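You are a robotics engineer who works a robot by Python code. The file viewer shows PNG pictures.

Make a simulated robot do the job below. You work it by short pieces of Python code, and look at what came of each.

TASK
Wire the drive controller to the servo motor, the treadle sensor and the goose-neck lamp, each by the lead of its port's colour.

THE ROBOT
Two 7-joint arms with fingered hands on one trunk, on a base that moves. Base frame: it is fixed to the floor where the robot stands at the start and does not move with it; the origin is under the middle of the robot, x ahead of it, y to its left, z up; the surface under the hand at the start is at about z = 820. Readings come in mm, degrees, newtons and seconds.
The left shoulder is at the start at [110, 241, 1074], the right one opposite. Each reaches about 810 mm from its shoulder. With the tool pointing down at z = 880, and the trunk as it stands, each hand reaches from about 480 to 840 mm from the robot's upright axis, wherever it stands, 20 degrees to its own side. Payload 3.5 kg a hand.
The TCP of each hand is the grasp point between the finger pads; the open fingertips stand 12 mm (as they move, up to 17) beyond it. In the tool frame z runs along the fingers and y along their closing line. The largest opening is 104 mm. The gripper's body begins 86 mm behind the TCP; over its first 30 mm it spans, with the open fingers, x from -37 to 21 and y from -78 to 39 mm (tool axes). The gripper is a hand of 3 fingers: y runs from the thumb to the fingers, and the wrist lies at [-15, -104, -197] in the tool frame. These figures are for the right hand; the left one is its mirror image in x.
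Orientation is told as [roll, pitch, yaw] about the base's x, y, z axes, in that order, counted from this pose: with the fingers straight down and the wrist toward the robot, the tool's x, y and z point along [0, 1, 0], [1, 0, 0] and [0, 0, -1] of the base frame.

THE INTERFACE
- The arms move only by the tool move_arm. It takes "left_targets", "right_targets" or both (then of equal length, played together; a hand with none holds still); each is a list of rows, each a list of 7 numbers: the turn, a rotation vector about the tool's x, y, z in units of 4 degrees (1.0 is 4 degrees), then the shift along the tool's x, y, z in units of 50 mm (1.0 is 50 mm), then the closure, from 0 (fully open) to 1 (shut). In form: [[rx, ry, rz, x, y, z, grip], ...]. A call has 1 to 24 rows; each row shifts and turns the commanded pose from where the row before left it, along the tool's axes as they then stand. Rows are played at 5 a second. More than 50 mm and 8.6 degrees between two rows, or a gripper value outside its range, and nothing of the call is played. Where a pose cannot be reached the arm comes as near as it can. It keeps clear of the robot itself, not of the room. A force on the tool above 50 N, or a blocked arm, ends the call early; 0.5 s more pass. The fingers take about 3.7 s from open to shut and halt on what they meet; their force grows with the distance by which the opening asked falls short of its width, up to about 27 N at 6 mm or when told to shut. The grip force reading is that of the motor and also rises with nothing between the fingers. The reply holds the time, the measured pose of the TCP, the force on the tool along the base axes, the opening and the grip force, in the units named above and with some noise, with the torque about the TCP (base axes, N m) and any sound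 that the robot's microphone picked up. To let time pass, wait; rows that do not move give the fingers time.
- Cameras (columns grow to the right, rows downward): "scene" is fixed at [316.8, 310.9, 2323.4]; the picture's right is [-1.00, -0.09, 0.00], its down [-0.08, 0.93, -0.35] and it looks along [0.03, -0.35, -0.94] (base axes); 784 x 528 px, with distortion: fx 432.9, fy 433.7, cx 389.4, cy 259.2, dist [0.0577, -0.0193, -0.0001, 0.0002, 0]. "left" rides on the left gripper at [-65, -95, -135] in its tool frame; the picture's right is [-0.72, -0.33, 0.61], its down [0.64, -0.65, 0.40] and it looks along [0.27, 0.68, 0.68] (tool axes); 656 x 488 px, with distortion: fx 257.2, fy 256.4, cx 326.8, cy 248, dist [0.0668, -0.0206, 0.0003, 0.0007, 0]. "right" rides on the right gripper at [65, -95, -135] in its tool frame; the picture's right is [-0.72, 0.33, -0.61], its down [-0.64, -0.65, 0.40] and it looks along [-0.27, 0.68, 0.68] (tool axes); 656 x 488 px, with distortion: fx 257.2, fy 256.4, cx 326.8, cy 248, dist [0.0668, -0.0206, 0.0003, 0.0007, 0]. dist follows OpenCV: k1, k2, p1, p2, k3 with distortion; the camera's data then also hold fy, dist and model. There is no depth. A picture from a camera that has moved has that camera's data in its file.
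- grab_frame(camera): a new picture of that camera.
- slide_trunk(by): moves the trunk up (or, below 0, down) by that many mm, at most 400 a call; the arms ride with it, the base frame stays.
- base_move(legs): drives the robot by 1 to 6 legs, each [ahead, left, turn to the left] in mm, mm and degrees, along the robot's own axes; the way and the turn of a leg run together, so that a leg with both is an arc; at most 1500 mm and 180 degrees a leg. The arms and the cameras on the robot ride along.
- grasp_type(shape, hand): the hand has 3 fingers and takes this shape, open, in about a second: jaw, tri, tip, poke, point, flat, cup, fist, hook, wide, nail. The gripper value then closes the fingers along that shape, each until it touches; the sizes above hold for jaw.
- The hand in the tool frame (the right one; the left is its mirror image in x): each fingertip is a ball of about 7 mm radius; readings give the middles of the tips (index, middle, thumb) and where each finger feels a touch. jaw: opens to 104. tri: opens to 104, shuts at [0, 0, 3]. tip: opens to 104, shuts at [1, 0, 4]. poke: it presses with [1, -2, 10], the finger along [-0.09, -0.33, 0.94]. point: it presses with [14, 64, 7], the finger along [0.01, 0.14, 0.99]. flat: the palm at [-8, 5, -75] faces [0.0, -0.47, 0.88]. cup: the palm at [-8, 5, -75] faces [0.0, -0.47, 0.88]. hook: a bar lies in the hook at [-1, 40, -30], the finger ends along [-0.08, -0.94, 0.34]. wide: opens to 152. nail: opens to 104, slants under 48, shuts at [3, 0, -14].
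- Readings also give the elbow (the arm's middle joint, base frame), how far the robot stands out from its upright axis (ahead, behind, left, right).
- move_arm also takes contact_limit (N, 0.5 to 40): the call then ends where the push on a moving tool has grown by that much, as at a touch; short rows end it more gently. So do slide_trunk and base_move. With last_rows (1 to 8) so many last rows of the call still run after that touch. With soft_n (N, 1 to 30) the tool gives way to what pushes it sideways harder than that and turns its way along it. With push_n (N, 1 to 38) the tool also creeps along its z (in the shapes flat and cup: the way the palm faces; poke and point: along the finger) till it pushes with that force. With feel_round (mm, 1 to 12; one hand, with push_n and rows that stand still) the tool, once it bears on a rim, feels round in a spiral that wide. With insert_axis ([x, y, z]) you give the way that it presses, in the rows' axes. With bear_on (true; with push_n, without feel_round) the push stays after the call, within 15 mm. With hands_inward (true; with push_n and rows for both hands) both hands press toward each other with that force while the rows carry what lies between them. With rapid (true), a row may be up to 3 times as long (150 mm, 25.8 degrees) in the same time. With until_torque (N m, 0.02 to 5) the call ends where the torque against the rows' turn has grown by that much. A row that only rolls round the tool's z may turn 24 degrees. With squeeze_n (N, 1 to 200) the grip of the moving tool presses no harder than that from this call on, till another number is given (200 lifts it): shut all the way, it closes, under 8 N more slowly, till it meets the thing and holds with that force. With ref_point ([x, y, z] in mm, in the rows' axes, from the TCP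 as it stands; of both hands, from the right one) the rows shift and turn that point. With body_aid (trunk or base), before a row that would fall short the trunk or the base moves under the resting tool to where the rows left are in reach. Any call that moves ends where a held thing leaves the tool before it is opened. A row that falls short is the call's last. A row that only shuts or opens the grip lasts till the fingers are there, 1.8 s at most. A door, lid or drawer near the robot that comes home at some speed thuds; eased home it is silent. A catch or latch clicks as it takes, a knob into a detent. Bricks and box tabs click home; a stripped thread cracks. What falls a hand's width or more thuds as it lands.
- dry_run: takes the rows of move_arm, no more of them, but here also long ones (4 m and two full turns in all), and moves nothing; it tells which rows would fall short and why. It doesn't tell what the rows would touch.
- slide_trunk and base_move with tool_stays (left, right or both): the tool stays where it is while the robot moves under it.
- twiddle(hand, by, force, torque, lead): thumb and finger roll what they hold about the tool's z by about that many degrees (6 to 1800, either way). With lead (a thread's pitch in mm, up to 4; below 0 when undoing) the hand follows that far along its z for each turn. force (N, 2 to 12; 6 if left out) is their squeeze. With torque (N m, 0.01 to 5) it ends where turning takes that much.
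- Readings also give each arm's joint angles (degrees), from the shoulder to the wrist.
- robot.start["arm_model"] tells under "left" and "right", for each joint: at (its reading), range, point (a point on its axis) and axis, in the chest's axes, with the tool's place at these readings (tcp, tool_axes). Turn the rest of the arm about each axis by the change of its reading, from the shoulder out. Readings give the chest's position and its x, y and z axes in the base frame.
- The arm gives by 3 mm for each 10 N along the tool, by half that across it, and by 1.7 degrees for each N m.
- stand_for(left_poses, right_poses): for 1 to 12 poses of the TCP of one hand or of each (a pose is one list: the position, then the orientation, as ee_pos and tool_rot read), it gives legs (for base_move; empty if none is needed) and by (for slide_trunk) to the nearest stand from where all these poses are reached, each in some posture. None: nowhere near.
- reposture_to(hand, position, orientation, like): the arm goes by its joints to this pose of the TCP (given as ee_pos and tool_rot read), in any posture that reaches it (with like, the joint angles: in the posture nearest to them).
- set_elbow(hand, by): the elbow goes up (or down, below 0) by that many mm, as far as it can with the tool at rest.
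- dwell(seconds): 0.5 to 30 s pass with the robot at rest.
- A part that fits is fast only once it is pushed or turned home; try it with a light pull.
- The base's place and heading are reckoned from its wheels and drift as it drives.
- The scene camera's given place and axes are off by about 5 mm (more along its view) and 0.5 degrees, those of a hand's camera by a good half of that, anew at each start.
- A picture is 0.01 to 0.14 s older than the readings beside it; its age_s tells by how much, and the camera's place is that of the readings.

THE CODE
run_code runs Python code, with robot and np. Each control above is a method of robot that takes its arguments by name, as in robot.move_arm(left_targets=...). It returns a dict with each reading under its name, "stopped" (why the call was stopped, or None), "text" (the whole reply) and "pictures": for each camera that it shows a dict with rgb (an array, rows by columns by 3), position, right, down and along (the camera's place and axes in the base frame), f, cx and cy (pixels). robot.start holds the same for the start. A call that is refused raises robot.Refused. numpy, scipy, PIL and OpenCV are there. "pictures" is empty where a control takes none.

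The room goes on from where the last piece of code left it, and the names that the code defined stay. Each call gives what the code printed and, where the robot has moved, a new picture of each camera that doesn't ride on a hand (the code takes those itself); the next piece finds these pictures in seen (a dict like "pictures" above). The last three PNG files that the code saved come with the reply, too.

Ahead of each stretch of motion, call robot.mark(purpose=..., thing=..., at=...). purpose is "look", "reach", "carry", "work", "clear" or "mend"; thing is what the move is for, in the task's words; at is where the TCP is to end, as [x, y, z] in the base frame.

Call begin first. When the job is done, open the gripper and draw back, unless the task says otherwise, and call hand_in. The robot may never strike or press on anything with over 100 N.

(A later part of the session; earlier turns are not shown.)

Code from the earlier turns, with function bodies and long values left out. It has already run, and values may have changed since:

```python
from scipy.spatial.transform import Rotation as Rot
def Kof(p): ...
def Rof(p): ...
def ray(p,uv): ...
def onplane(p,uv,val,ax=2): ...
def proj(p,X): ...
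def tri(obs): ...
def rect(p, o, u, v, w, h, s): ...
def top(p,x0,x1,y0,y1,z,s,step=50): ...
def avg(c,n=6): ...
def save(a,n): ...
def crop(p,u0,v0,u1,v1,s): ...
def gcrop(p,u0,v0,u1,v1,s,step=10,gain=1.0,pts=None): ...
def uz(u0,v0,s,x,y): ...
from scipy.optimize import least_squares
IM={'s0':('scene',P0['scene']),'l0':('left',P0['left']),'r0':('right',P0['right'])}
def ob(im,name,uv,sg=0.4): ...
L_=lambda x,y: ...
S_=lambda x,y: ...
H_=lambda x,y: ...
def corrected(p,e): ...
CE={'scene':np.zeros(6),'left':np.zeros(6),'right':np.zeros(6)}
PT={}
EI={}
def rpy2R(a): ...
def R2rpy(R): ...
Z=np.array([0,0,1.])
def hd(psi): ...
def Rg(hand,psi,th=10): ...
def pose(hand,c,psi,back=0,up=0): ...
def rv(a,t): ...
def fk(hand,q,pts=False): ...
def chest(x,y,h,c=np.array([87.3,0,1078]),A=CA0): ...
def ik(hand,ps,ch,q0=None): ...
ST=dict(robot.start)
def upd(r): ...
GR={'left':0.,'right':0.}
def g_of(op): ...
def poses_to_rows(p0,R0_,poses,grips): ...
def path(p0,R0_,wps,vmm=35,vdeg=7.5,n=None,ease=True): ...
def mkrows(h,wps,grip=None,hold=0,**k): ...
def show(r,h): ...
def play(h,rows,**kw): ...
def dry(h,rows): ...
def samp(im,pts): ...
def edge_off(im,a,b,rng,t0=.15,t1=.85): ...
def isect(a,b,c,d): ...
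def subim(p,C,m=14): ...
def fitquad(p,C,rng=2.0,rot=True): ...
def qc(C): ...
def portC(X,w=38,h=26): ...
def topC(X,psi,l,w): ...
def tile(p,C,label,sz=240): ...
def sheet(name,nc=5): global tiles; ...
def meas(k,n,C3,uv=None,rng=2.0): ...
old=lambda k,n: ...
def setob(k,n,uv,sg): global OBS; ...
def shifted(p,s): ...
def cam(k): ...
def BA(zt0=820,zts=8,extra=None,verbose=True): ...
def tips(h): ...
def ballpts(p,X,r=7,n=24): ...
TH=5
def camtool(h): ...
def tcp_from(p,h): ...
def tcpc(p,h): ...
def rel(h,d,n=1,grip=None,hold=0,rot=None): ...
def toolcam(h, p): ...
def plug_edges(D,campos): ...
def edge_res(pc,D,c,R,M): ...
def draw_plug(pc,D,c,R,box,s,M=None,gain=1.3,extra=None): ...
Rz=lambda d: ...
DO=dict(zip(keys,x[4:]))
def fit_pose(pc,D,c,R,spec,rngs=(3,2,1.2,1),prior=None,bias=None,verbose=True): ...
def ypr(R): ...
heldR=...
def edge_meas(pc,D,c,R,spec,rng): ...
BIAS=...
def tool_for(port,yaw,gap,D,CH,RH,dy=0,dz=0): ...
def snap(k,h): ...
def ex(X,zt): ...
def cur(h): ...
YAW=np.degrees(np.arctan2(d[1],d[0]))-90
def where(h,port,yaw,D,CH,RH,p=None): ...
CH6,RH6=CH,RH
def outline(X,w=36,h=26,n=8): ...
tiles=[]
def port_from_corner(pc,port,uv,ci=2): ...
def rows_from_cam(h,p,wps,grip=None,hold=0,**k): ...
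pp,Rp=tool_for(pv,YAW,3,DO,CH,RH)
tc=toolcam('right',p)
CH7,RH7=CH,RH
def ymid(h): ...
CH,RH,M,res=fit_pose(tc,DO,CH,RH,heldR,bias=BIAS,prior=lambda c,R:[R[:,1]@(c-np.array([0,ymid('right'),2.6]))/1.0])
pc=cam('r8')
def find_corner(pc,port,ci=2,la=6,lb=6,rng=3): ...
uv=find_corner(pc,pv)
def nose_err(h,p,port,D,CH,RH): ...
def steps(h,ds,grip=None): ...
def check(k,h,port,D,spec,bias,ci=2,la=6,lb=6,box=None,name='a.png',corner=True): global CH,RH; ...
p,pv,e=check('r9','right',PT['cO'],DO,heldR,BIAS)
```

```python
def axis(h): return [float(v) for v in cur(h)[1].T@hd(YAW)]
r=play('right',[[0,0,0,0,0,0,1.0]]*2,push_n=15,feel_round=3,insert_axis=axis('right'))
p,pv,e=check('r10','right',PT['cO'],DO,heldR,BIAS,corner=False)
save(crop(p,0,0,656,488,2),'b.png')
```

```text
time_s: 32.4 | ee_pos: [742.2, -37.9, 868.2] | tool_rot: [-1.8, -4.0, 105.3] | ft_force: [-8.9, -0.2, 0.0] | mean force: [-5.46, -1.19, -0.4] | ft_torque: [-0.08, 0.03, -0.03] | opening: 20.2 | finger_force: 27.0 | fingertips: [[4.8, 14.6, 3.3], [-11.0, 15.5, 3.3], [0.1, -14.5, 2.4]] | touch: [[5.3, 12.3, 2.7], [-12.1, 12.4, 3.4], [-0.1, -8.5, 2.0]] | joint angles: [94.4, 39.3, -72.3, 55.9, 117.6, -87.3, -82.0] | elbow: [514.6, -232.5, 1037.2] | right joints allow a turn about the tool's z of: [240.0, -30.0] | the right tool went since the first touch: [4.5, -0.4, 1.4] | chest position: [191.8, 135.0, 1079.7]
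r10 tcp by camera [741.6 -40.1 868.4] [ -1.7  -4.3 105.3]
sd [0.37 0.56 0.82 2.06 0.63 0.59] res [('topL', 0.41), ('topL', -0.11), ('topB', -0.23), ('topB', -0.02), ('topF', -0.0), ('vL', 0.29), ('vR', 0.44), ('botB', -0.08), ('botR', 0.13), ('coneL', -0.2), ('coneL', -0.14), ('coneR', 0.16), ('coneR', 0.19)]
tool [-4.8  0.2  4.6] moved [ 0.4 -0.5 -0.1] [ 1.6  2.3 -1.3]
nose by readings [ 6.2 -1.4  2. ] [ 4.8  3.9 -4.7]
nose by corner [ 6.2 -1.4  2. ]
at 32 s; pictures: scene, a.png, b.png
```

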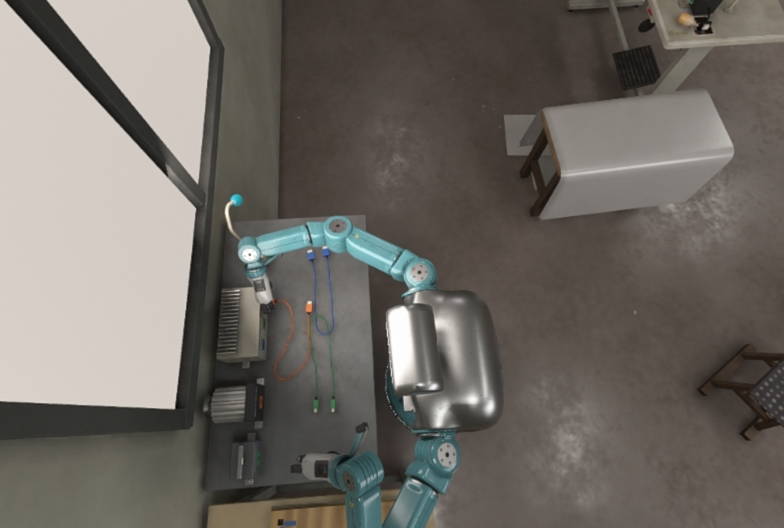

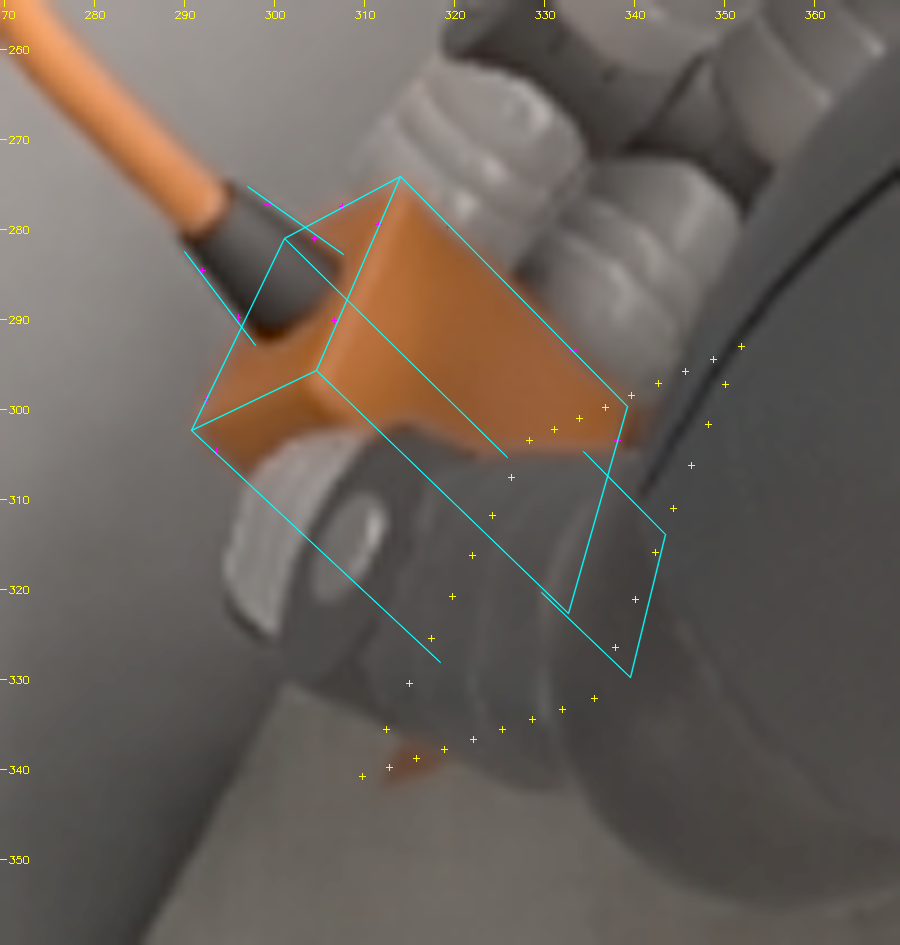

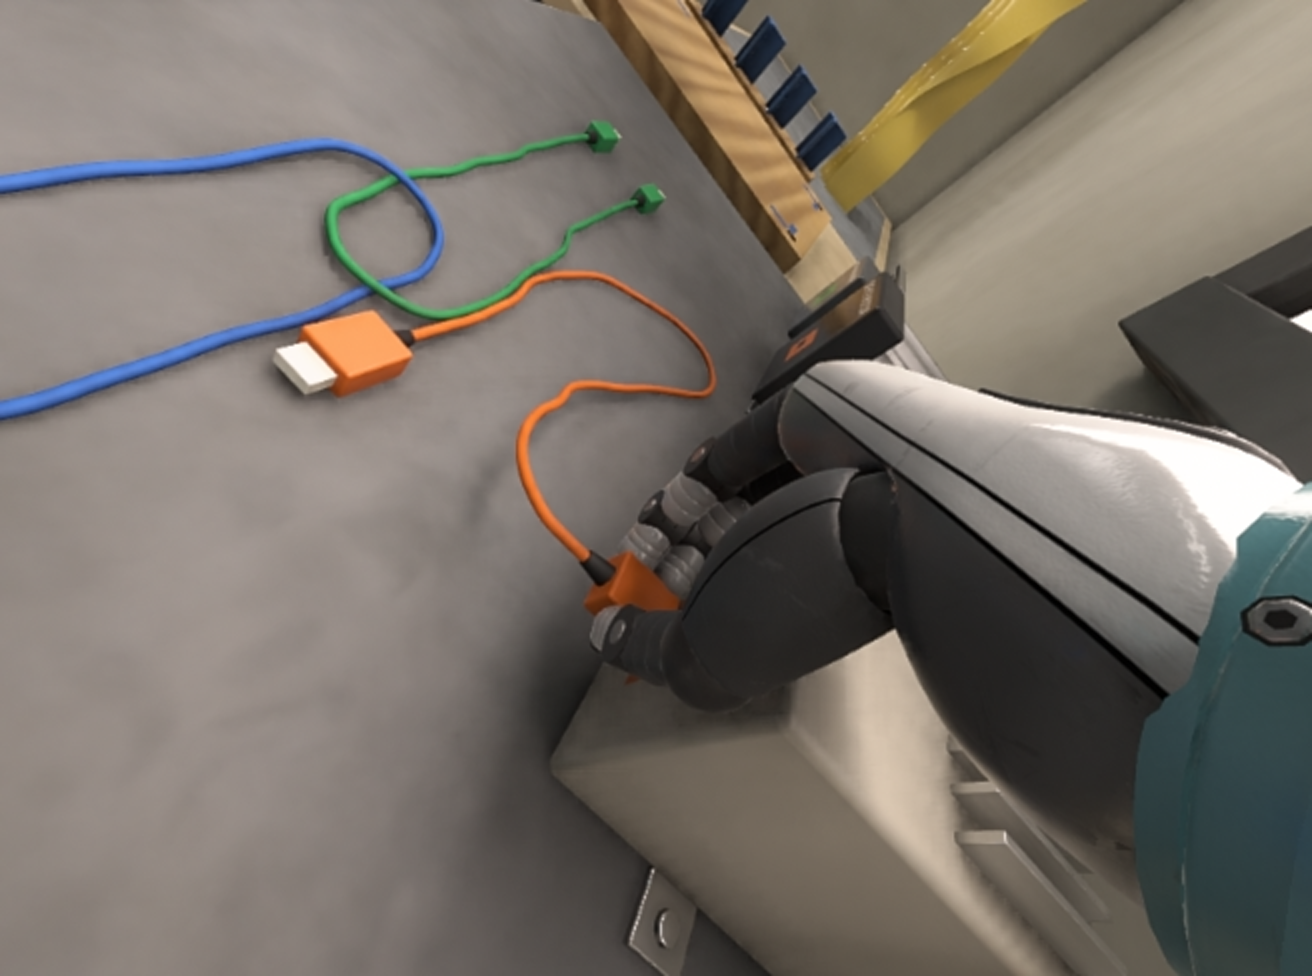

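```python
def pivot_rows(h,p,D,dypr,ds,back=2.5,nrot=2):
    a,Rt=tcpc(p,h);piv=a+Rt@(CH+RH@np.array([D['l']/2+D['tl']-back,0,0]));ps=[];s=np.zeros(3)
    for i,d in enumerate(ds):
        f=min(1,(i+1)/nrot);dR=Rz(YAW)@Rot.from_euler('ZYX',np.array(dypr)*f,degrees=True).as_matrix()@Rz(YAW).T;s=s+Rz(YAW)@np.array(d,float)
        ps.append((piv+dR@(a-piv)+s,dR@Rt))
    return poses_to_rows(a,Rt,ps,[GR[h]]*len(ps))
r=play('right',pivot_rows('right',p,DO,[-4.5,-3.5,0],[[0,0,0]]*2+[[1.5,0,0]]*6),contact_limit=12)
p,pv,e=check('r11','right',PT['cO'],DO,heldR,BIAS,corner=False)
save(crop(p,0,0,656,488,2),'b.png')
```

```text
time_s: 34.2 | ee_pos: [746.2, -35.2, 866.6] | tool_rot: [-4.7, -3.6, 101.5] | ft_force: [-14.7, -1.1, 0.4] | ft_torque: [-0.03, 0.05, 0.0] | opening: 20.3 | finger_force: 27.1 | fingertips: [[4.8, 14.6, 3.3], [-10.5, 16.0, 2.4], [0.1, -14.5, 2.4]] | touch: [[5.3, 11.0, 3.1], [-12.7, 12.0, 3.0], [0.0, -9.6, 2.1]] | joint angles: [93.1, 42.3, -71.5, 62.2, 115.8, -81.2, -78.0] | elbow: [506.5, -246.8, 1035.2] | right joints allow a turn about the tool's z of: [240.0, -40.0] | chest position: [190.1, 135.9, 1079.7] | heard: snap
r11 tcp by camera [746.9 -37.1 866.8] [ -4.7  -3.8 101.4]
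sd [0.39 0.59 0.88 2.21 0.62 0.62] res [('topL', 0.38), ('topL', -0.09), ('topB', -0.25), ('topB', -0.07), ('topF', -0.03), ('vL', 0.29), ('vR', 0.68), ('botB', -0.01), ('botR', 0.01), ('coneL', -0.2), ('coneL', -0.22), ('coneR', 0.09), ('coneR', 0.1)]
tool [-4.2  0.4  4.8] moved [-0.7  0.2 -0.2] [ 0.4 -0.4  1.4]
nose by readings [11.6 -0.9  1.9] [ 1.2  0.4 -3.7]
nose by corner [11.6 -0.9  1.9]
at 34 s; pictures: scene, a.png, b.png
```

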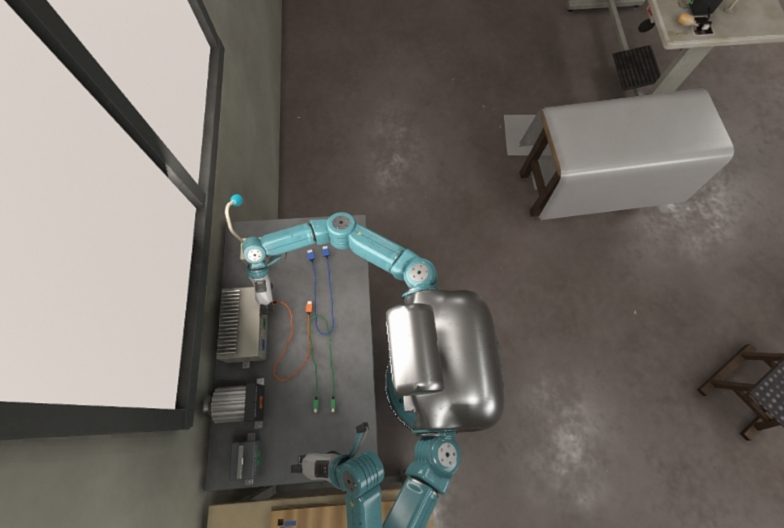

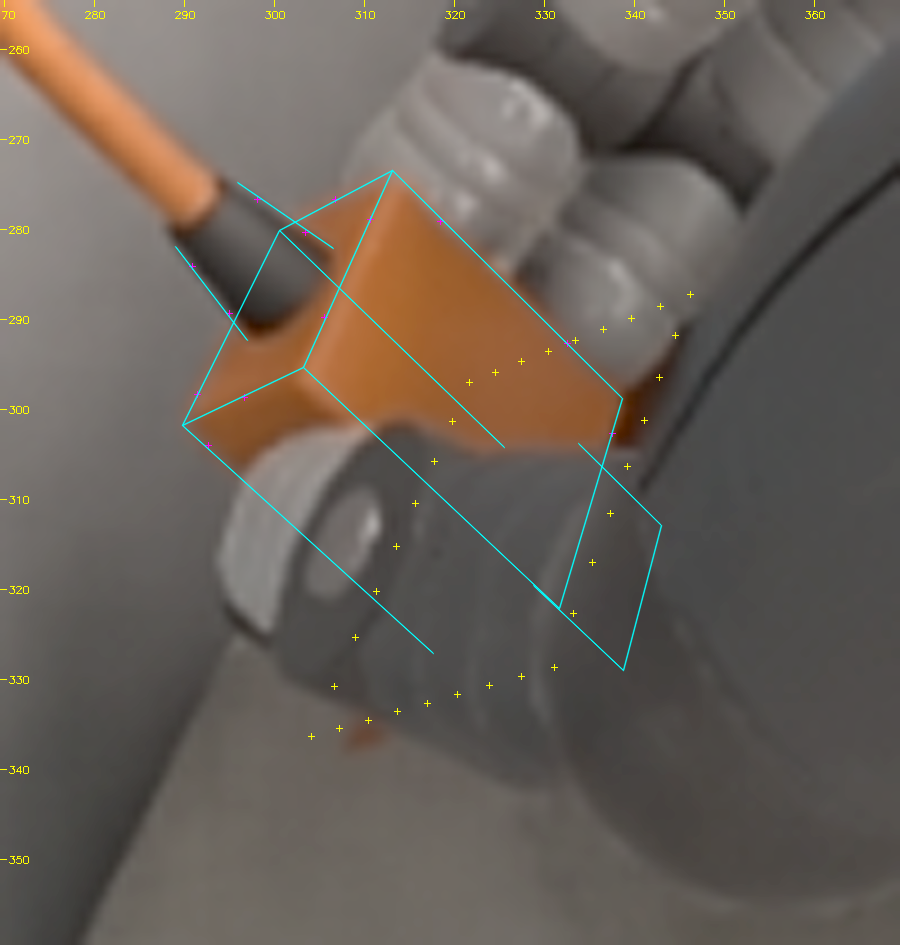

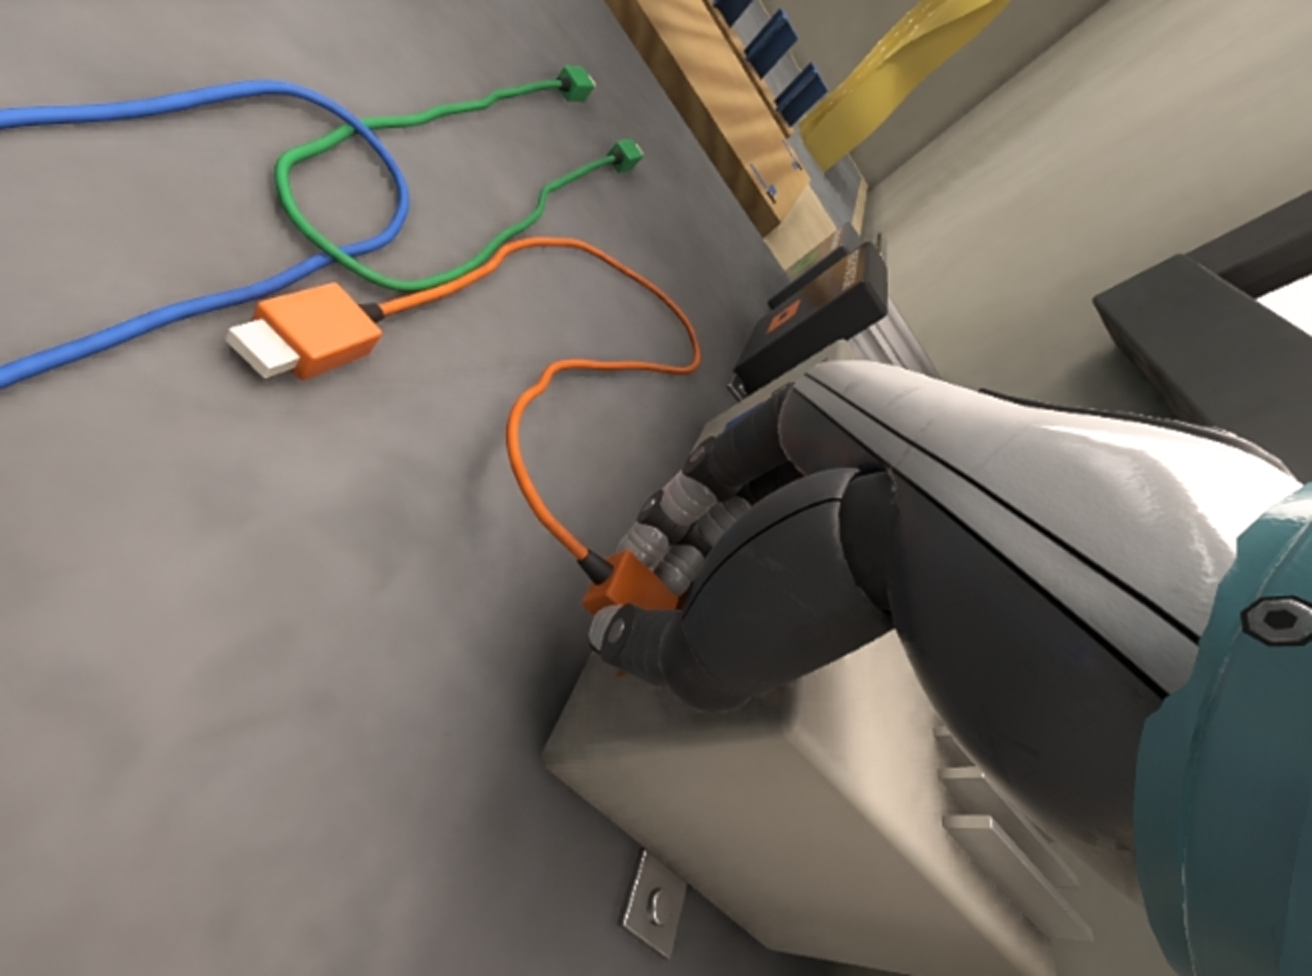

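```python
robot.mark(purpose='work',thing='light pull on the orange plug',at=list(map(float,cur('right')[0]-hd(YAW)*3)))
r=play('right',steps('right',[[-1.3,0,0]]*2+[[0,0,0]]*2))
```

```text
time_s: 35.1 | ee_pos: [746.0, -35.2, 866.3] | tool_rot: [-5.0, -3.5, 101.2] | ft_force: [-13.7, -0.9, 0.2] | mean force: [-12.64, -0.91, 0.4] | ft_torque: [-0.01, 0.04, 0.02] | opening: 20.2 | finger_force: 26.8 | fingertips: [[4.8, 14.6, 3.3], [-10.5, 16.0, 2.4], [0.1, -14.5, 2.4]] | touch: [[4.2, 10.9, 3.0], [-12.2, 11.8, 2.9], [0.0, -10.1, 2.4]] | joint angles: [92.8, 42.8, -71.4, 63.1, 115.6, -80.5, -77.6] | elbow: [508.5, -249.1, 1034.0] | right joints allow a turn about the tool's z of: [250.0, -40.0] | chest position: [190.3, 135.8, 1079.7]
at 35 s; pictures: scene
```

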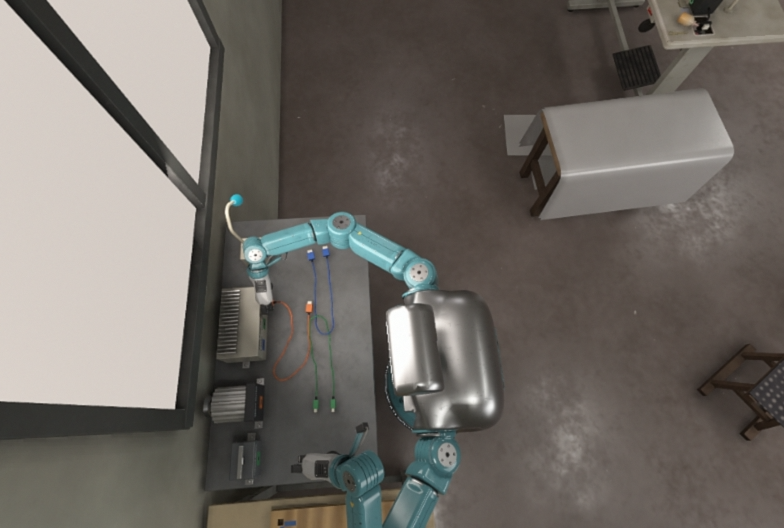

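```python
r=play('right',steps('right',[[-1.2,0,0]]*5),contact_limit=14)
```

```text
time_s: 36.4 | ee_pos: [745.4, -35.2, 865.4] | tool_rot: [-5.4, -3.5, 101.1] | ft_force: [-1.9, 1.3, -0.4] | ft_torque: [0.01, -0.01, -0.1] | opening: 20.1 | finger_force: 26.8 | fingertips: [[4.8, 14.6, 3.3], [-12.0, 16.8, 2.4], [-0.7, -14.0, 2.5]] | touch: [[5.6, 11.3, 2.5], [-11.6, 12.1, 1.6], [-1.0, -10.7, 1.8]] | joint angles: [92.5, 43.7, -71.2, 64.9, 115.4, -79.8, -76.9] | elbow: [502.8, -252.2, 1033.6] | right joints allow a turn about the tool's z of: [260.0, -50.0] | chest position: [193.5, 135.3, 1080.1]
at 36 s; pictures: scene
```

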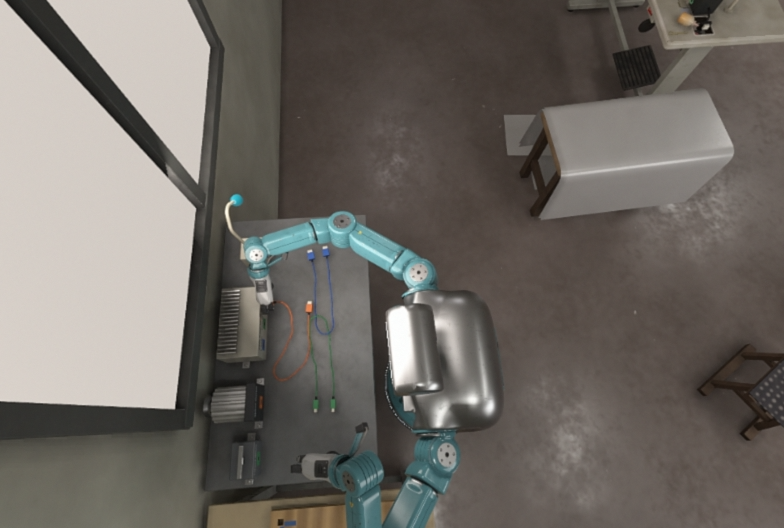

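```python
r=play('right',steps('right',[[-1.25,0,0]]*2+[[0,0,0]]*2),contact_limit=6)
p,pv,e=check('r12','right',PT['cO'],DO,heldR,BIAS,corner=False)
```

```text
time_s: 37.3 | ee_pos: [743.0, -36.2, 866.6] | tool_rot: [-5.5, -3.4, 100.8] | ft_force: [1.9, 0.6, -1.2] | mean force: [2.83, 0.35, -0.83] | ft_torque: [-0.02, -0.01, -0.1] | opening: 20.0 | finger_force: 27.5 | fingertips: [[3.3, 15.4, 2.4], [-12.0, 17.4, 3.4], [-2.2, -14.5, 2.1]] | touch: [[4.0, 10.5, 3.6], [-12.0, 11.8, 2.7], [-2.2, -9.5, 2.0]] | joint angles: [92.3, 44.2, -71.1, 65.9, 115.2, -79.4, -76.4] | elbow: [501.3, -257.6, 1034.8] | right joints allow a turn about the tool's z of: [240.0, -50.0] | chest position: [194.0, 135.2, 1080.0]
r12 tcp by camera [744.1 -36.7 865.2] [ -5.5  -3.6 100.7]
sd [0.33 0.5  0.71 1.85 0.61 0.62] res [('topL', 0.4), ('topL', -0.08), ('topB', -0.14), ('topB', -0.1), ('topF', -0.06), ('vL', 0.3), ('vR', 0.82), ('botB', -0.01), ('botR', 0.1), ('coneL', -0.08), ('coneL', -0.18), ('coneR', 0.13), ('coneR', 0.07)]
tool [-6.8  0.5  5.3] moved [ 2.7  0.3 -0.3] [ 1.3 -1.1  0.6]
nose by readings [11.6  0.4  0.8] [ 1.8 -1.4 -3.2]
nose by corner [11.6  0.4  0.8]
at 37 s; pictures: scene, a.png
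```

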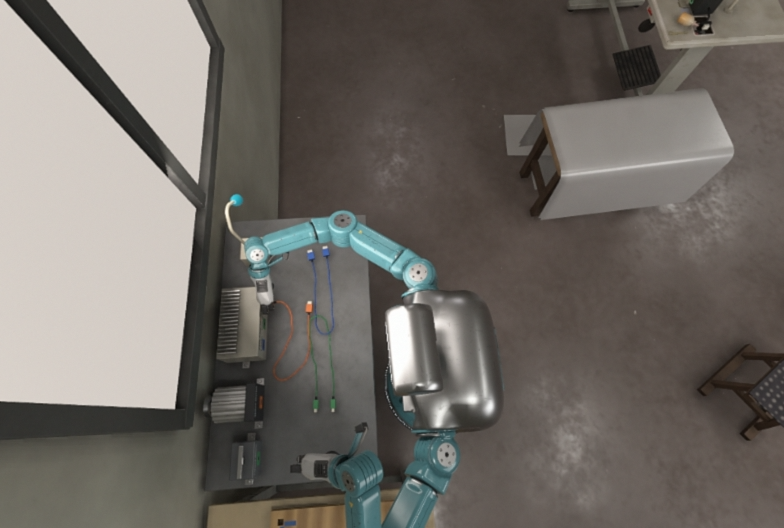

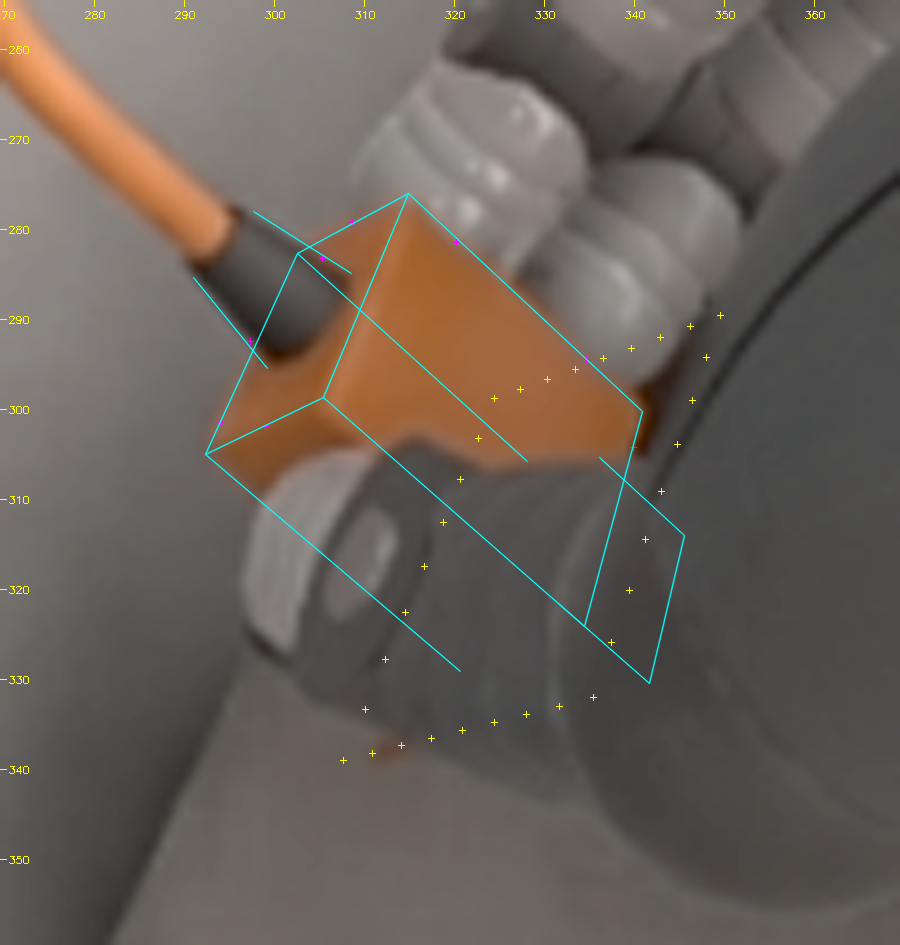

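```python
pc=cam('r7')
def plug_top(k,X,psi,D,rng=3):
    C=meas(k,'tmp',topC(X,psi,D['l'],D['w']),rng=rng);W=np.array([onplane(cam(k),c,X[2]) for c in C]);a_=(W[0]+W[1]-W[2]-W[3])/2;b_=(W[0]+W[3]-W[1]-W[2])/2
    ps=(np.degrees(np.arctan2(a_[1],a_[0])),np.degrees(np.arctan2(-b_[0],b_[1])))
    print(k,W.mean(0).round(1),'l,w',np.linalg.norm(a_).round(1),np.linalg.norm(b_).round(1),'psi',np.round(ps,1));return W.mean(0),.6*ps[0]+.4*ps[1]
for k in ['r7','r8','r12']: X,ps=plug_top(k,PT['o2'],-88,DO,4)
sheet('b.png',3)
save(top(cam('r12'),540,780,-120,260,823,3.2,20),'a.png')
```

```text
r7 [619.1 -36.5 833. ] l,w 30.4 20.6 psi [-86.  -85.8]
r8 [618.8 -36.5 833. ] l,w 30.4 20.6 psi [-86.1 -86. ]
r12 [619.  -34.9 833. ] l,w 30.4 20.7 psi [-86.4 -86. ]
at 37 s; pictures: b.png, a.png
```

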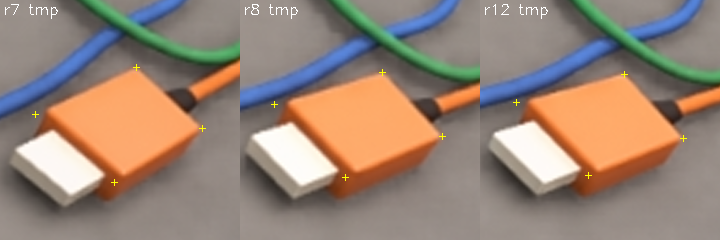

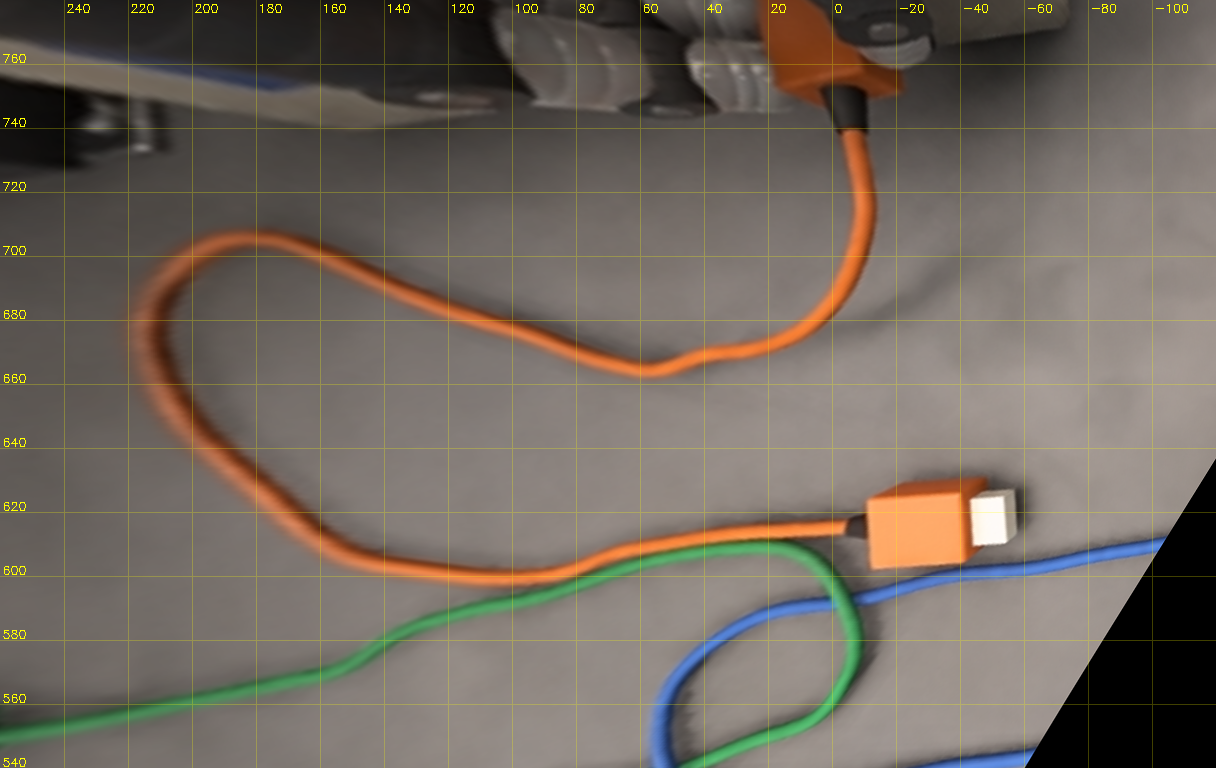

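```python
p0,R_0=cur('right')
robot.mark(purpose='clear',thing='orange plug in the drive controller',at=list(map(float,p0+Z*28-hd(YAW)*8)))
r=play('right',[[0,0,0,0,0,0,g_of(32)]])
p,pv,e=check('r13','right',PT['cO'],DO,heldR,BIAS,corner=False)
psi=-86.5;X=np.array([617.5,-34.5,833]);gp=X-hd(psi)*5.2;R=Rg('right',psi,TH)
p0,R_0=cur('right')
rows=mkrows('right',[(p0+Z*26-hd(YAW)*8,R_0),(np.array([680,-34,895.]),Rg('right',-35,TH)),(gp+Z*36,Rz(6)@R),(gp+Z*16,R)],vmm=18,grip=lambda t:g_of(32 if t<.4 else 27))
dry('right',rows)
robot.mark(purpose='reach',thing='orange lead, second plug',at=list(map(float,gp)))
r=play('right',rows)
p=snap('r14','right');save(crop(p,0,0,656,488,2),'b.png')
```

```text
time_s: 38.6 | ee_pos: [742.9, -36.5, 865.5] | tool_rot: [-5.3, -3.4, 101.1] | ft_force: [-0.7, 0.3, -0.3] | mean force: [1.05, 0.2, -0.31] | ft_torque: [0.01, 0.01, 0.0] | opening: 30.9 | finger_force: 0.1 | fingertips: [[6.0, 23.3, 4.3], [-12.0, 22.8, 3.8], [-0.9, -23.9, 3.0]] | joint angles: [92.3, 44.2, -71.1, 65.9, 115.4, -79.6, -76.5] | elbow: [501.3, -257.6, 1034.8] | right joints allow a turn about the tool's z of: [240.0, -50.0] | chest position: [193.6, 135.2, 1080.0]
r13 tcp by camera [742.5 -38.5 864.8] [ -5.3  -3.6 100.9]
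sd [0.42 0.69 0.94 2.15 0.53 0.64] res [('topL', 0.14), ('topL', -0.21), ('topB', -0.09), ('topB', -0.09), ('topF', 0.04), ('vL', 0.01), ('vR', 1.31), ('botB', 0.02), ('botR', 0.04), ('coneL', -0.23), ('coneL', -0.2), ('coneR', 0.11), ('coneR', 0.14)]
tool [-7.8  0.6  5. ] moved [0.9 0.1 0.4] [-0.8  0.   1.2]
nose by readings [10.7 -1.3  0.7] [ 1.2 -1.1 -2.1]
nose by corner [10.7 -1.3  0.7]
17 rows: every row is in reach
right fingertips at the last pose, as now bent (base frame): [[639.0, -21.0, 844.0], [640.0, -38.0, 846.0], [593.0, -31.0, 846.0]]
time_s: 42.4 | ee_pos: [615.9, -29.3, 848.9] | tool_rot: [-4.9, -0.2, 3.7] | ft_force: [-0.5, -0.2, -0.4] | ft_torque: [-0.05, 0.0, 0.01] | opening: 26.8 | finger_force: 0.2 | fingertips: [[6.4, 19.7, 4.2], [-11.0, 20.5, 4.5], [0.6, -20.6, 3.1]] | joint angles: [92.2, 57.3, -83.1, 135.2, 45.4, -90.7, 79.4] | elbow: [460.0, -307.5, 1041.0] | right joints allow a turn about the tool's z of: [90.0, -240.0] | chest position: [193.3, 135.2, 1080.6]
r14 tcp by camera [615.2 -28.2 849.1] [-4.7 -0.4  3.7]
at 42 s; pictures: scene, a.png, b.png
```

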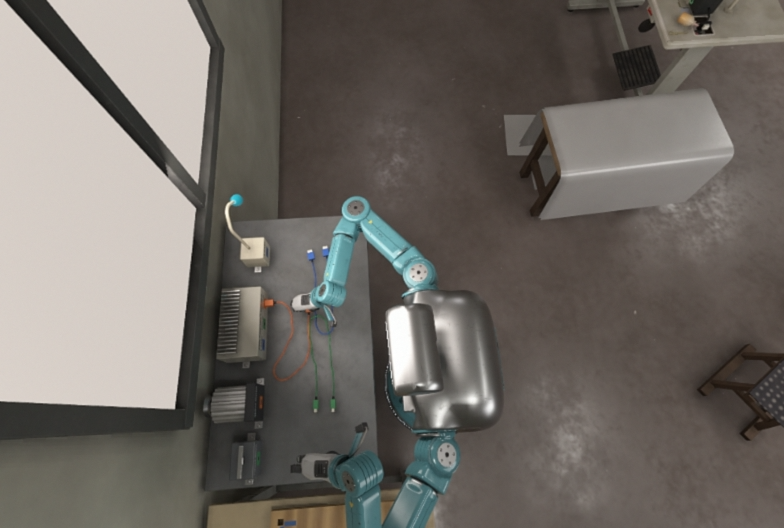

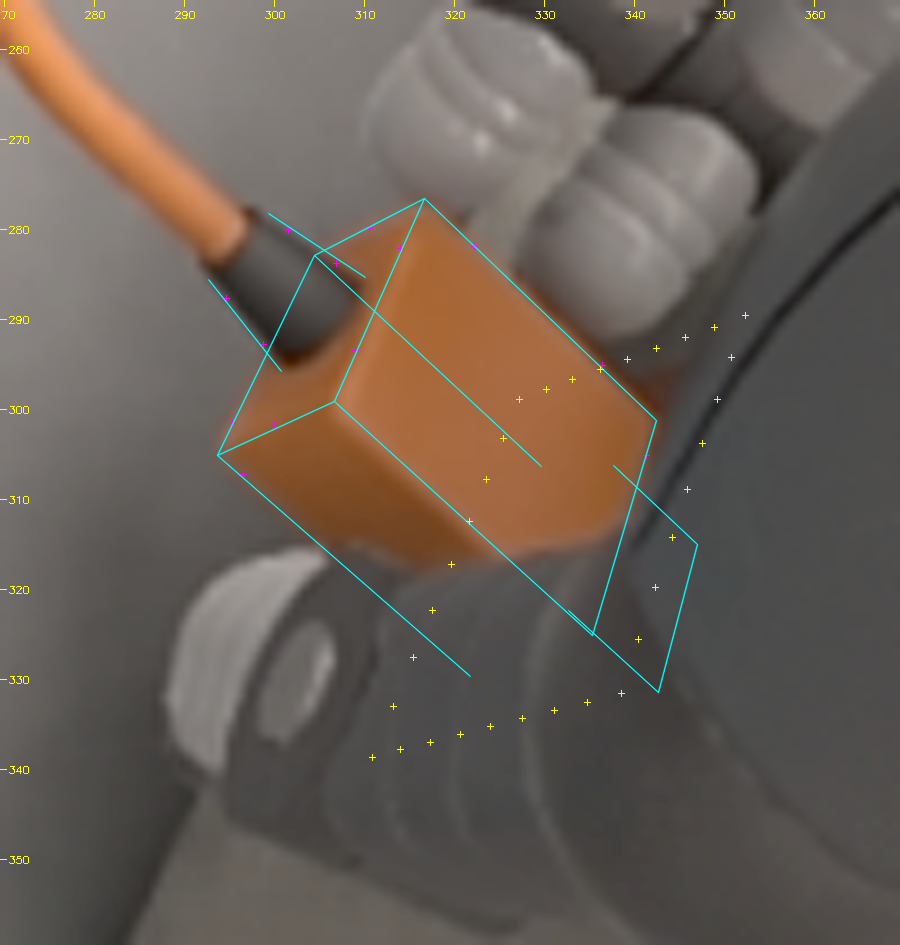

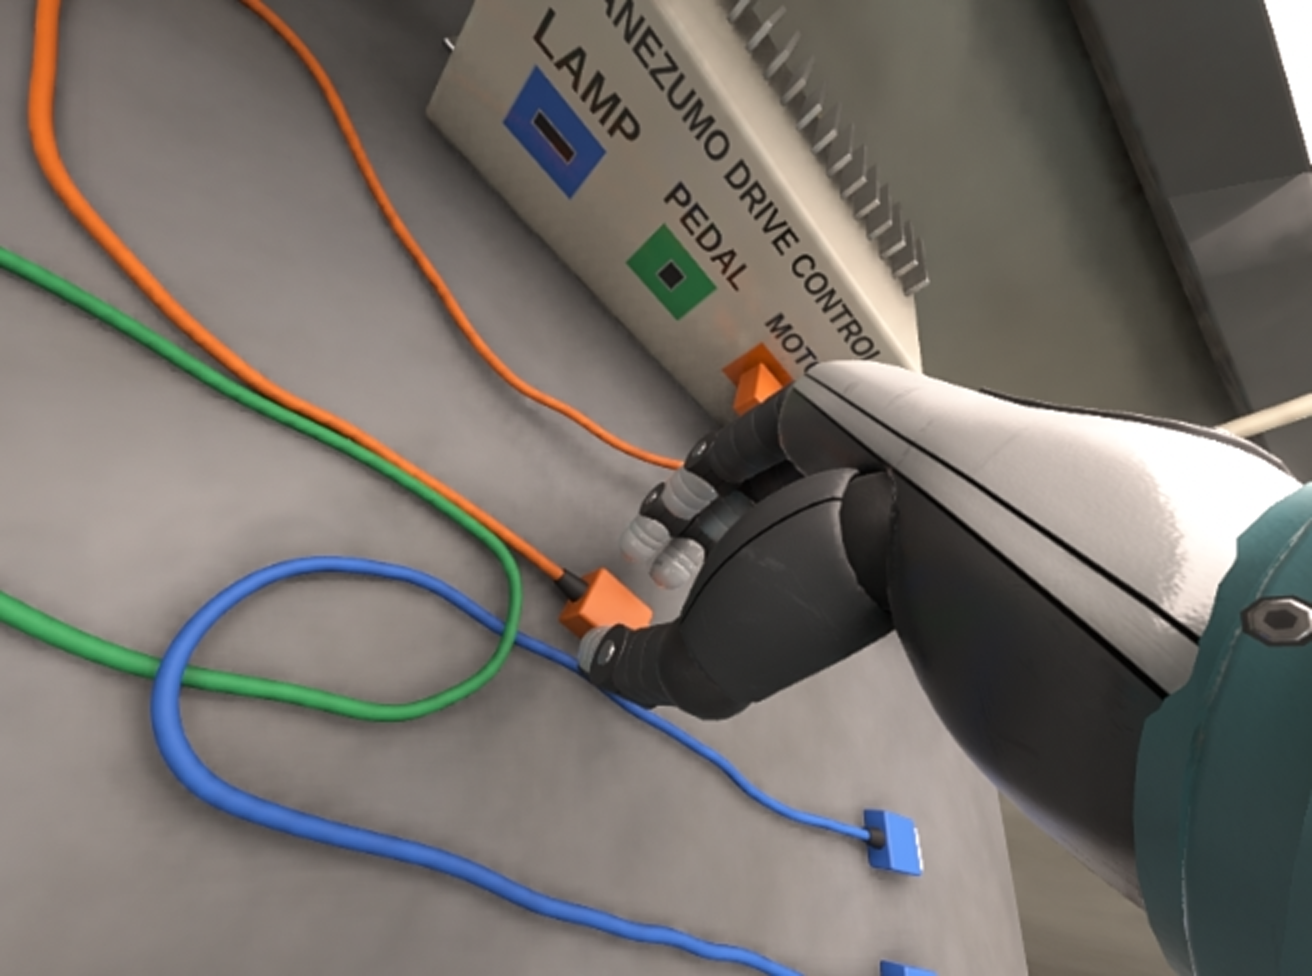

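```python
def locate(k,names):
    # refine this picture's camera pose on the port plates
    h,p=IM[k];EI.pop(k,None);uvs=[qc(meas(k,n,portC(PT[n],36,26),rng=3)) for n in names];tiles.clear()
    s=least_squares(lambda e:np.r_[((proj(corrected(p,CE[h]+e),[PT[n] for n in names])-uvs)/.25).ravel(),e/np.array([.12,.12,.12,.7,.7,.7])],np.zeros(6));EI[k]=s.x
    for n,uv in zip(names,uvs): setob(k,n,uv,.15)
    print('pose fix',s.x.round(2),'res',(s.fun[:-6]*.25).round(2))
    return corrected(p,s.x)
def on_table(k,D,c,psi,spec,zc,rngs=(4,3,2,1.2,1),bias=None):
    c,R,M,res=fit_pose(cam(k),D,np.r_[c[:2],zc],Rz(psi),spec,rngs=rngs,bias=bias,prior=lambda c,R:[(c[2]-zc)/.05,R[2,0]/.001,R[2,1]/.001])
    print('plug',c.round(1),ypr(R));return c,ypr(R)[0],M,res
pf=locate('r14',['cB','cG']);print(tcpc(pf,'right')[0].round(1))
c,psi,M,res=on_table('r14',DO,X,-86.5,heldR,826.9,bias=BIAS)
save(draw_plug(cam('r14'),DO,c,Rz(psi),(255,260,355,350),9,M),'a.png')
print([onplane(cam('r14'),H_(*q),823).round(1) for q in [(540,650),(570,662),(650,717)]])
```

```text
pose fix [-0.04  0.04  0.02  0.29  0.07  0.46] res [ 0.11  0.08 -0.09 -0.08]
[615.5 -28.7 849. ]
sd [0.12 0.08 0.05 0.06 0.06 0.41] res [('topL', 0.07), ('topL', -0.15), ('topB', -0.14), ('topB', -0.17), ('topF', -0.08), ('vL', 0.02), ('vR', 0.18), ('botB', 0.16), ('botR', 0.06), ('coneL', 0.07), ('coneL', 0.03), ('coneR', -0.04), ('coneR', -0.25)]
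plug [617.1 -36.6 826.9] [-86.3   0.    0. ]
[array([592.6, -23.2, 823. ]), array([596.4, -34.7, 823. ]), array([601.6, -73.8, 823. ])]
at 42 s; pictures: a.png
```

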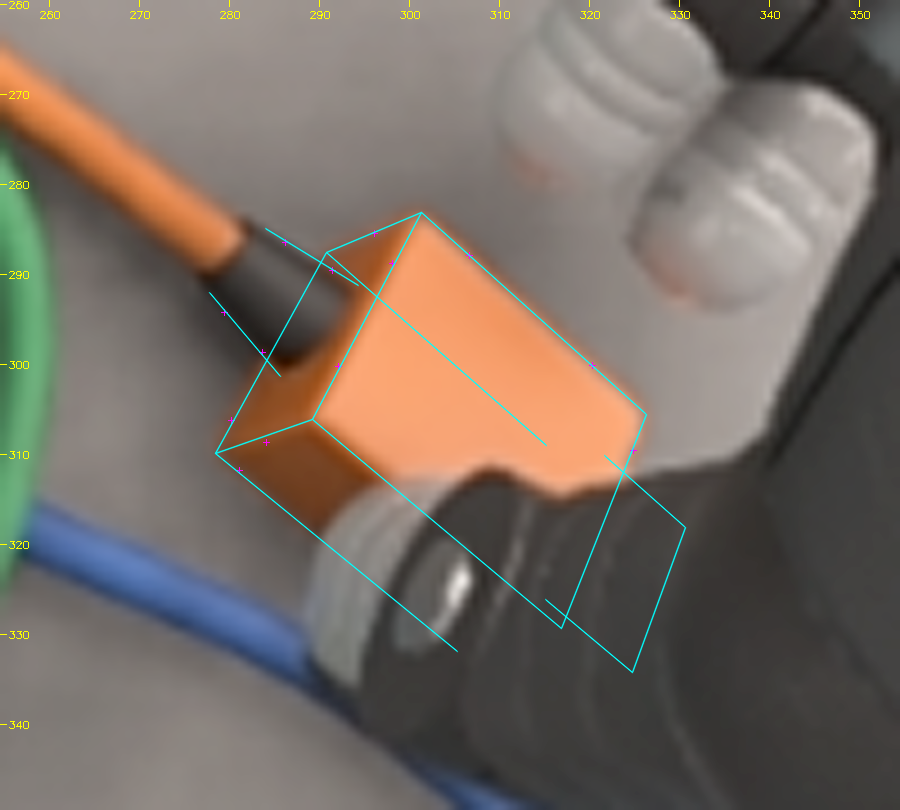

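```python
gp=c-hd(psi)*5.3;gp[2]=832.9;R=Rg('right',psi,TH);b=hd(psi+90)
r=play('right',rows_from_cam('right',pf,[(gp+b*1.8+Z*10,R),(gp+b*3+Z*3,R),(gp+b*6,R)],n=5,ease=False),contact_limit=4)
p=snap('r15','right');pf=locate('r15',['cB','cG']);a,Rt=tcpc(pf,'right');print(a.round(1))
c2,psi2,M,res=on_table('r15',DO,c,psi,heldR,826.9,bias=BIAS);print('in tool',(Rt.T@(c2-a)).round(1))
save(draw_plug(cam('r15'),DO,c2,Rz(psi2),(255,250,355,350),9,M),'a.png')
```

```text
time_s: 44.3 | ee_pos: [623.5, -30.8, 834.9] | tool_rot: [-5.4, 0.4, 3.9] | ft_force: [0.1, -0.9, 0.7] | ft_torque: [-0.03, 0.05, 0.02] | opening: 26.0 | finger_force: 0.0 | fingertips: [[6.4, 19.7, 4.2], [-11.0, 20.5, 4.5], [-0.7, -22.7, 2.9]] | joint angles: [91.8, 56.8, -85.5, 132.9, 43.9, -88.6, 78.8] | elbow: [464.4, -308.3, 1036.3] | right joints allow a turn about the tool's z of: [90.0, -240.0] | chest position: [193.2, 134.3, 1081.8] | stopped in row 5 (right hand): the force on the tool changed by as much as was asked; the commanded pose now lies on the row's line, as far along as the tool got
r15 tcp by camera [623.2 -30.  834.2] [-5.4  0.2  3.7]
pose fix [-0.01  0.02  0.03  0.25  0.17 -0.19] res [-0.02 -0.06  0.06  0.09]
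[623.1 -30.3 834.5]
sd [0.09 0.07 0.05 0.06 0.06 0.34] res [('topL', -0.09), ('topL', -0.03), ('topB', -0.03), ('topB', -0.11), ('topF', -0.05), ('vL', -0.07), ('vR', 0.32), ('botB', 0.05), ('botR', -0.06), ('coneL', 0.02), ('coneL', -0.02), ('coneR', -0.09), ('coneR', -0.39)]
plug [620.2 -36.5 826.9] [-81.8  -0.    0. ]
in tool [-5.3 -3.2  8.1]
at 44 s; pictures: scene, a.png
```

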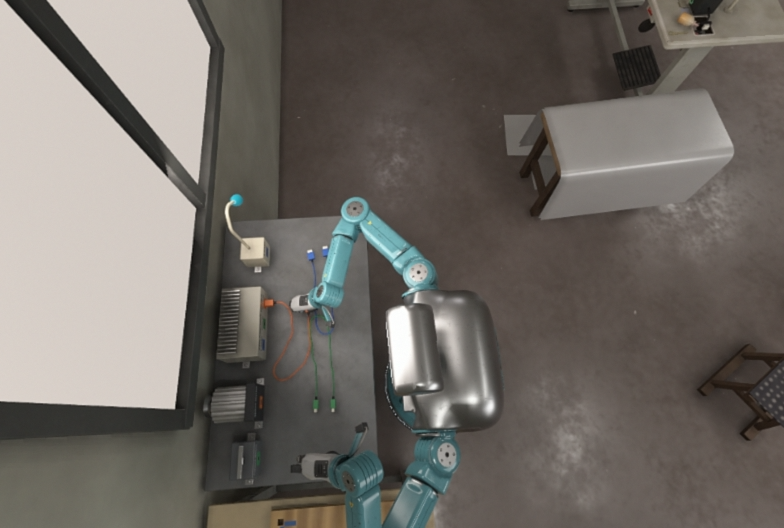

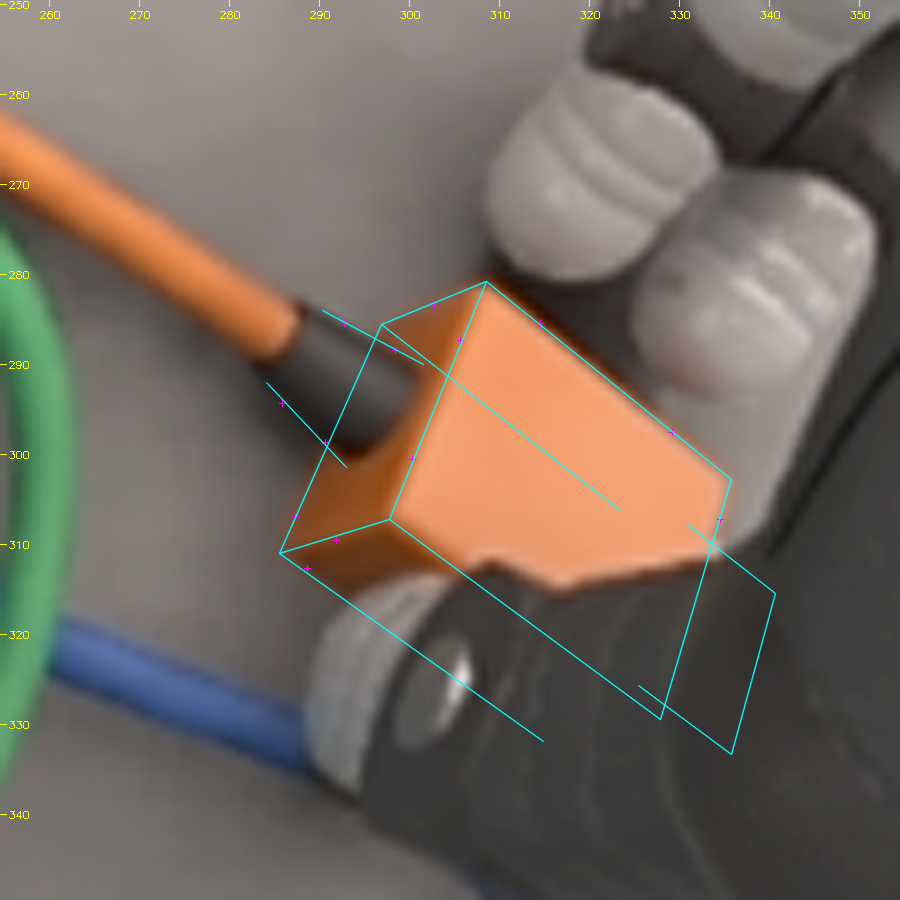

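```python
print([onplane(cam('r15'),uz(255,250,9,*q),823).round(1) for q in [(100,660),(290,742)]])
rows=rel('right',b*3.2-Z*1.7+hd(psi)*0.3,n=2,grip=g_of(22.5))+[[0,0,0,0,0,0,g_of(22.5)]]
r=play('right',rows,contact_limit=5)
a,Rt=cur('right');print(a)
if a[2]<833.8:
    r=play('right',[[0,0,0,0,0,0,1.0]]*2)
    CH,RH=np.array([-5,2,5.5]),RH6
    p,pv,e=check('r16','right',PT['motor'],DO,heldR,BIAS,corner=False)
    a,Rt=tcpc(p,'right');print(a+Rt@CH,ypr(Rt@RH))
```

```text
[array([592.1, -16.5, 823. ]), array([596.8, -31.5, 823. ])]
time_s: 45.6 | ee_pos: [626.3, -30.1, 835.1] | tool_rot: [-5.2, 0.3, 3.8] | ft_force: [0.4, -0.2, 2.4] | ft_torque: [-0.01, 0.05, 0.01] | opening: 22.2 | finger_force: 0.1 | fingertips: [[6.3, 18.8, 3.8], [-11.0, 18.8, 3.6], [0.0, -19.3, 2.3]] | joint angles: [91.7, 56.7, -85.3, 132.4, 43.8, -88.3, 78.5] | elbow: [463.1, -308.3, 1034.4] | right joints allow a turn about the tool's z of: [90.0, -240.0] | chest position: [193.3, 134.3, 1081.8] | stopped in row 3 (right hand): the force on the tool changed by as much as was asked; the commanded pose now lies on the row's line, as far along as the tool got
[625.71969875 -30.24541482 834.81420128]
at 46 s; pictures: scene
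```

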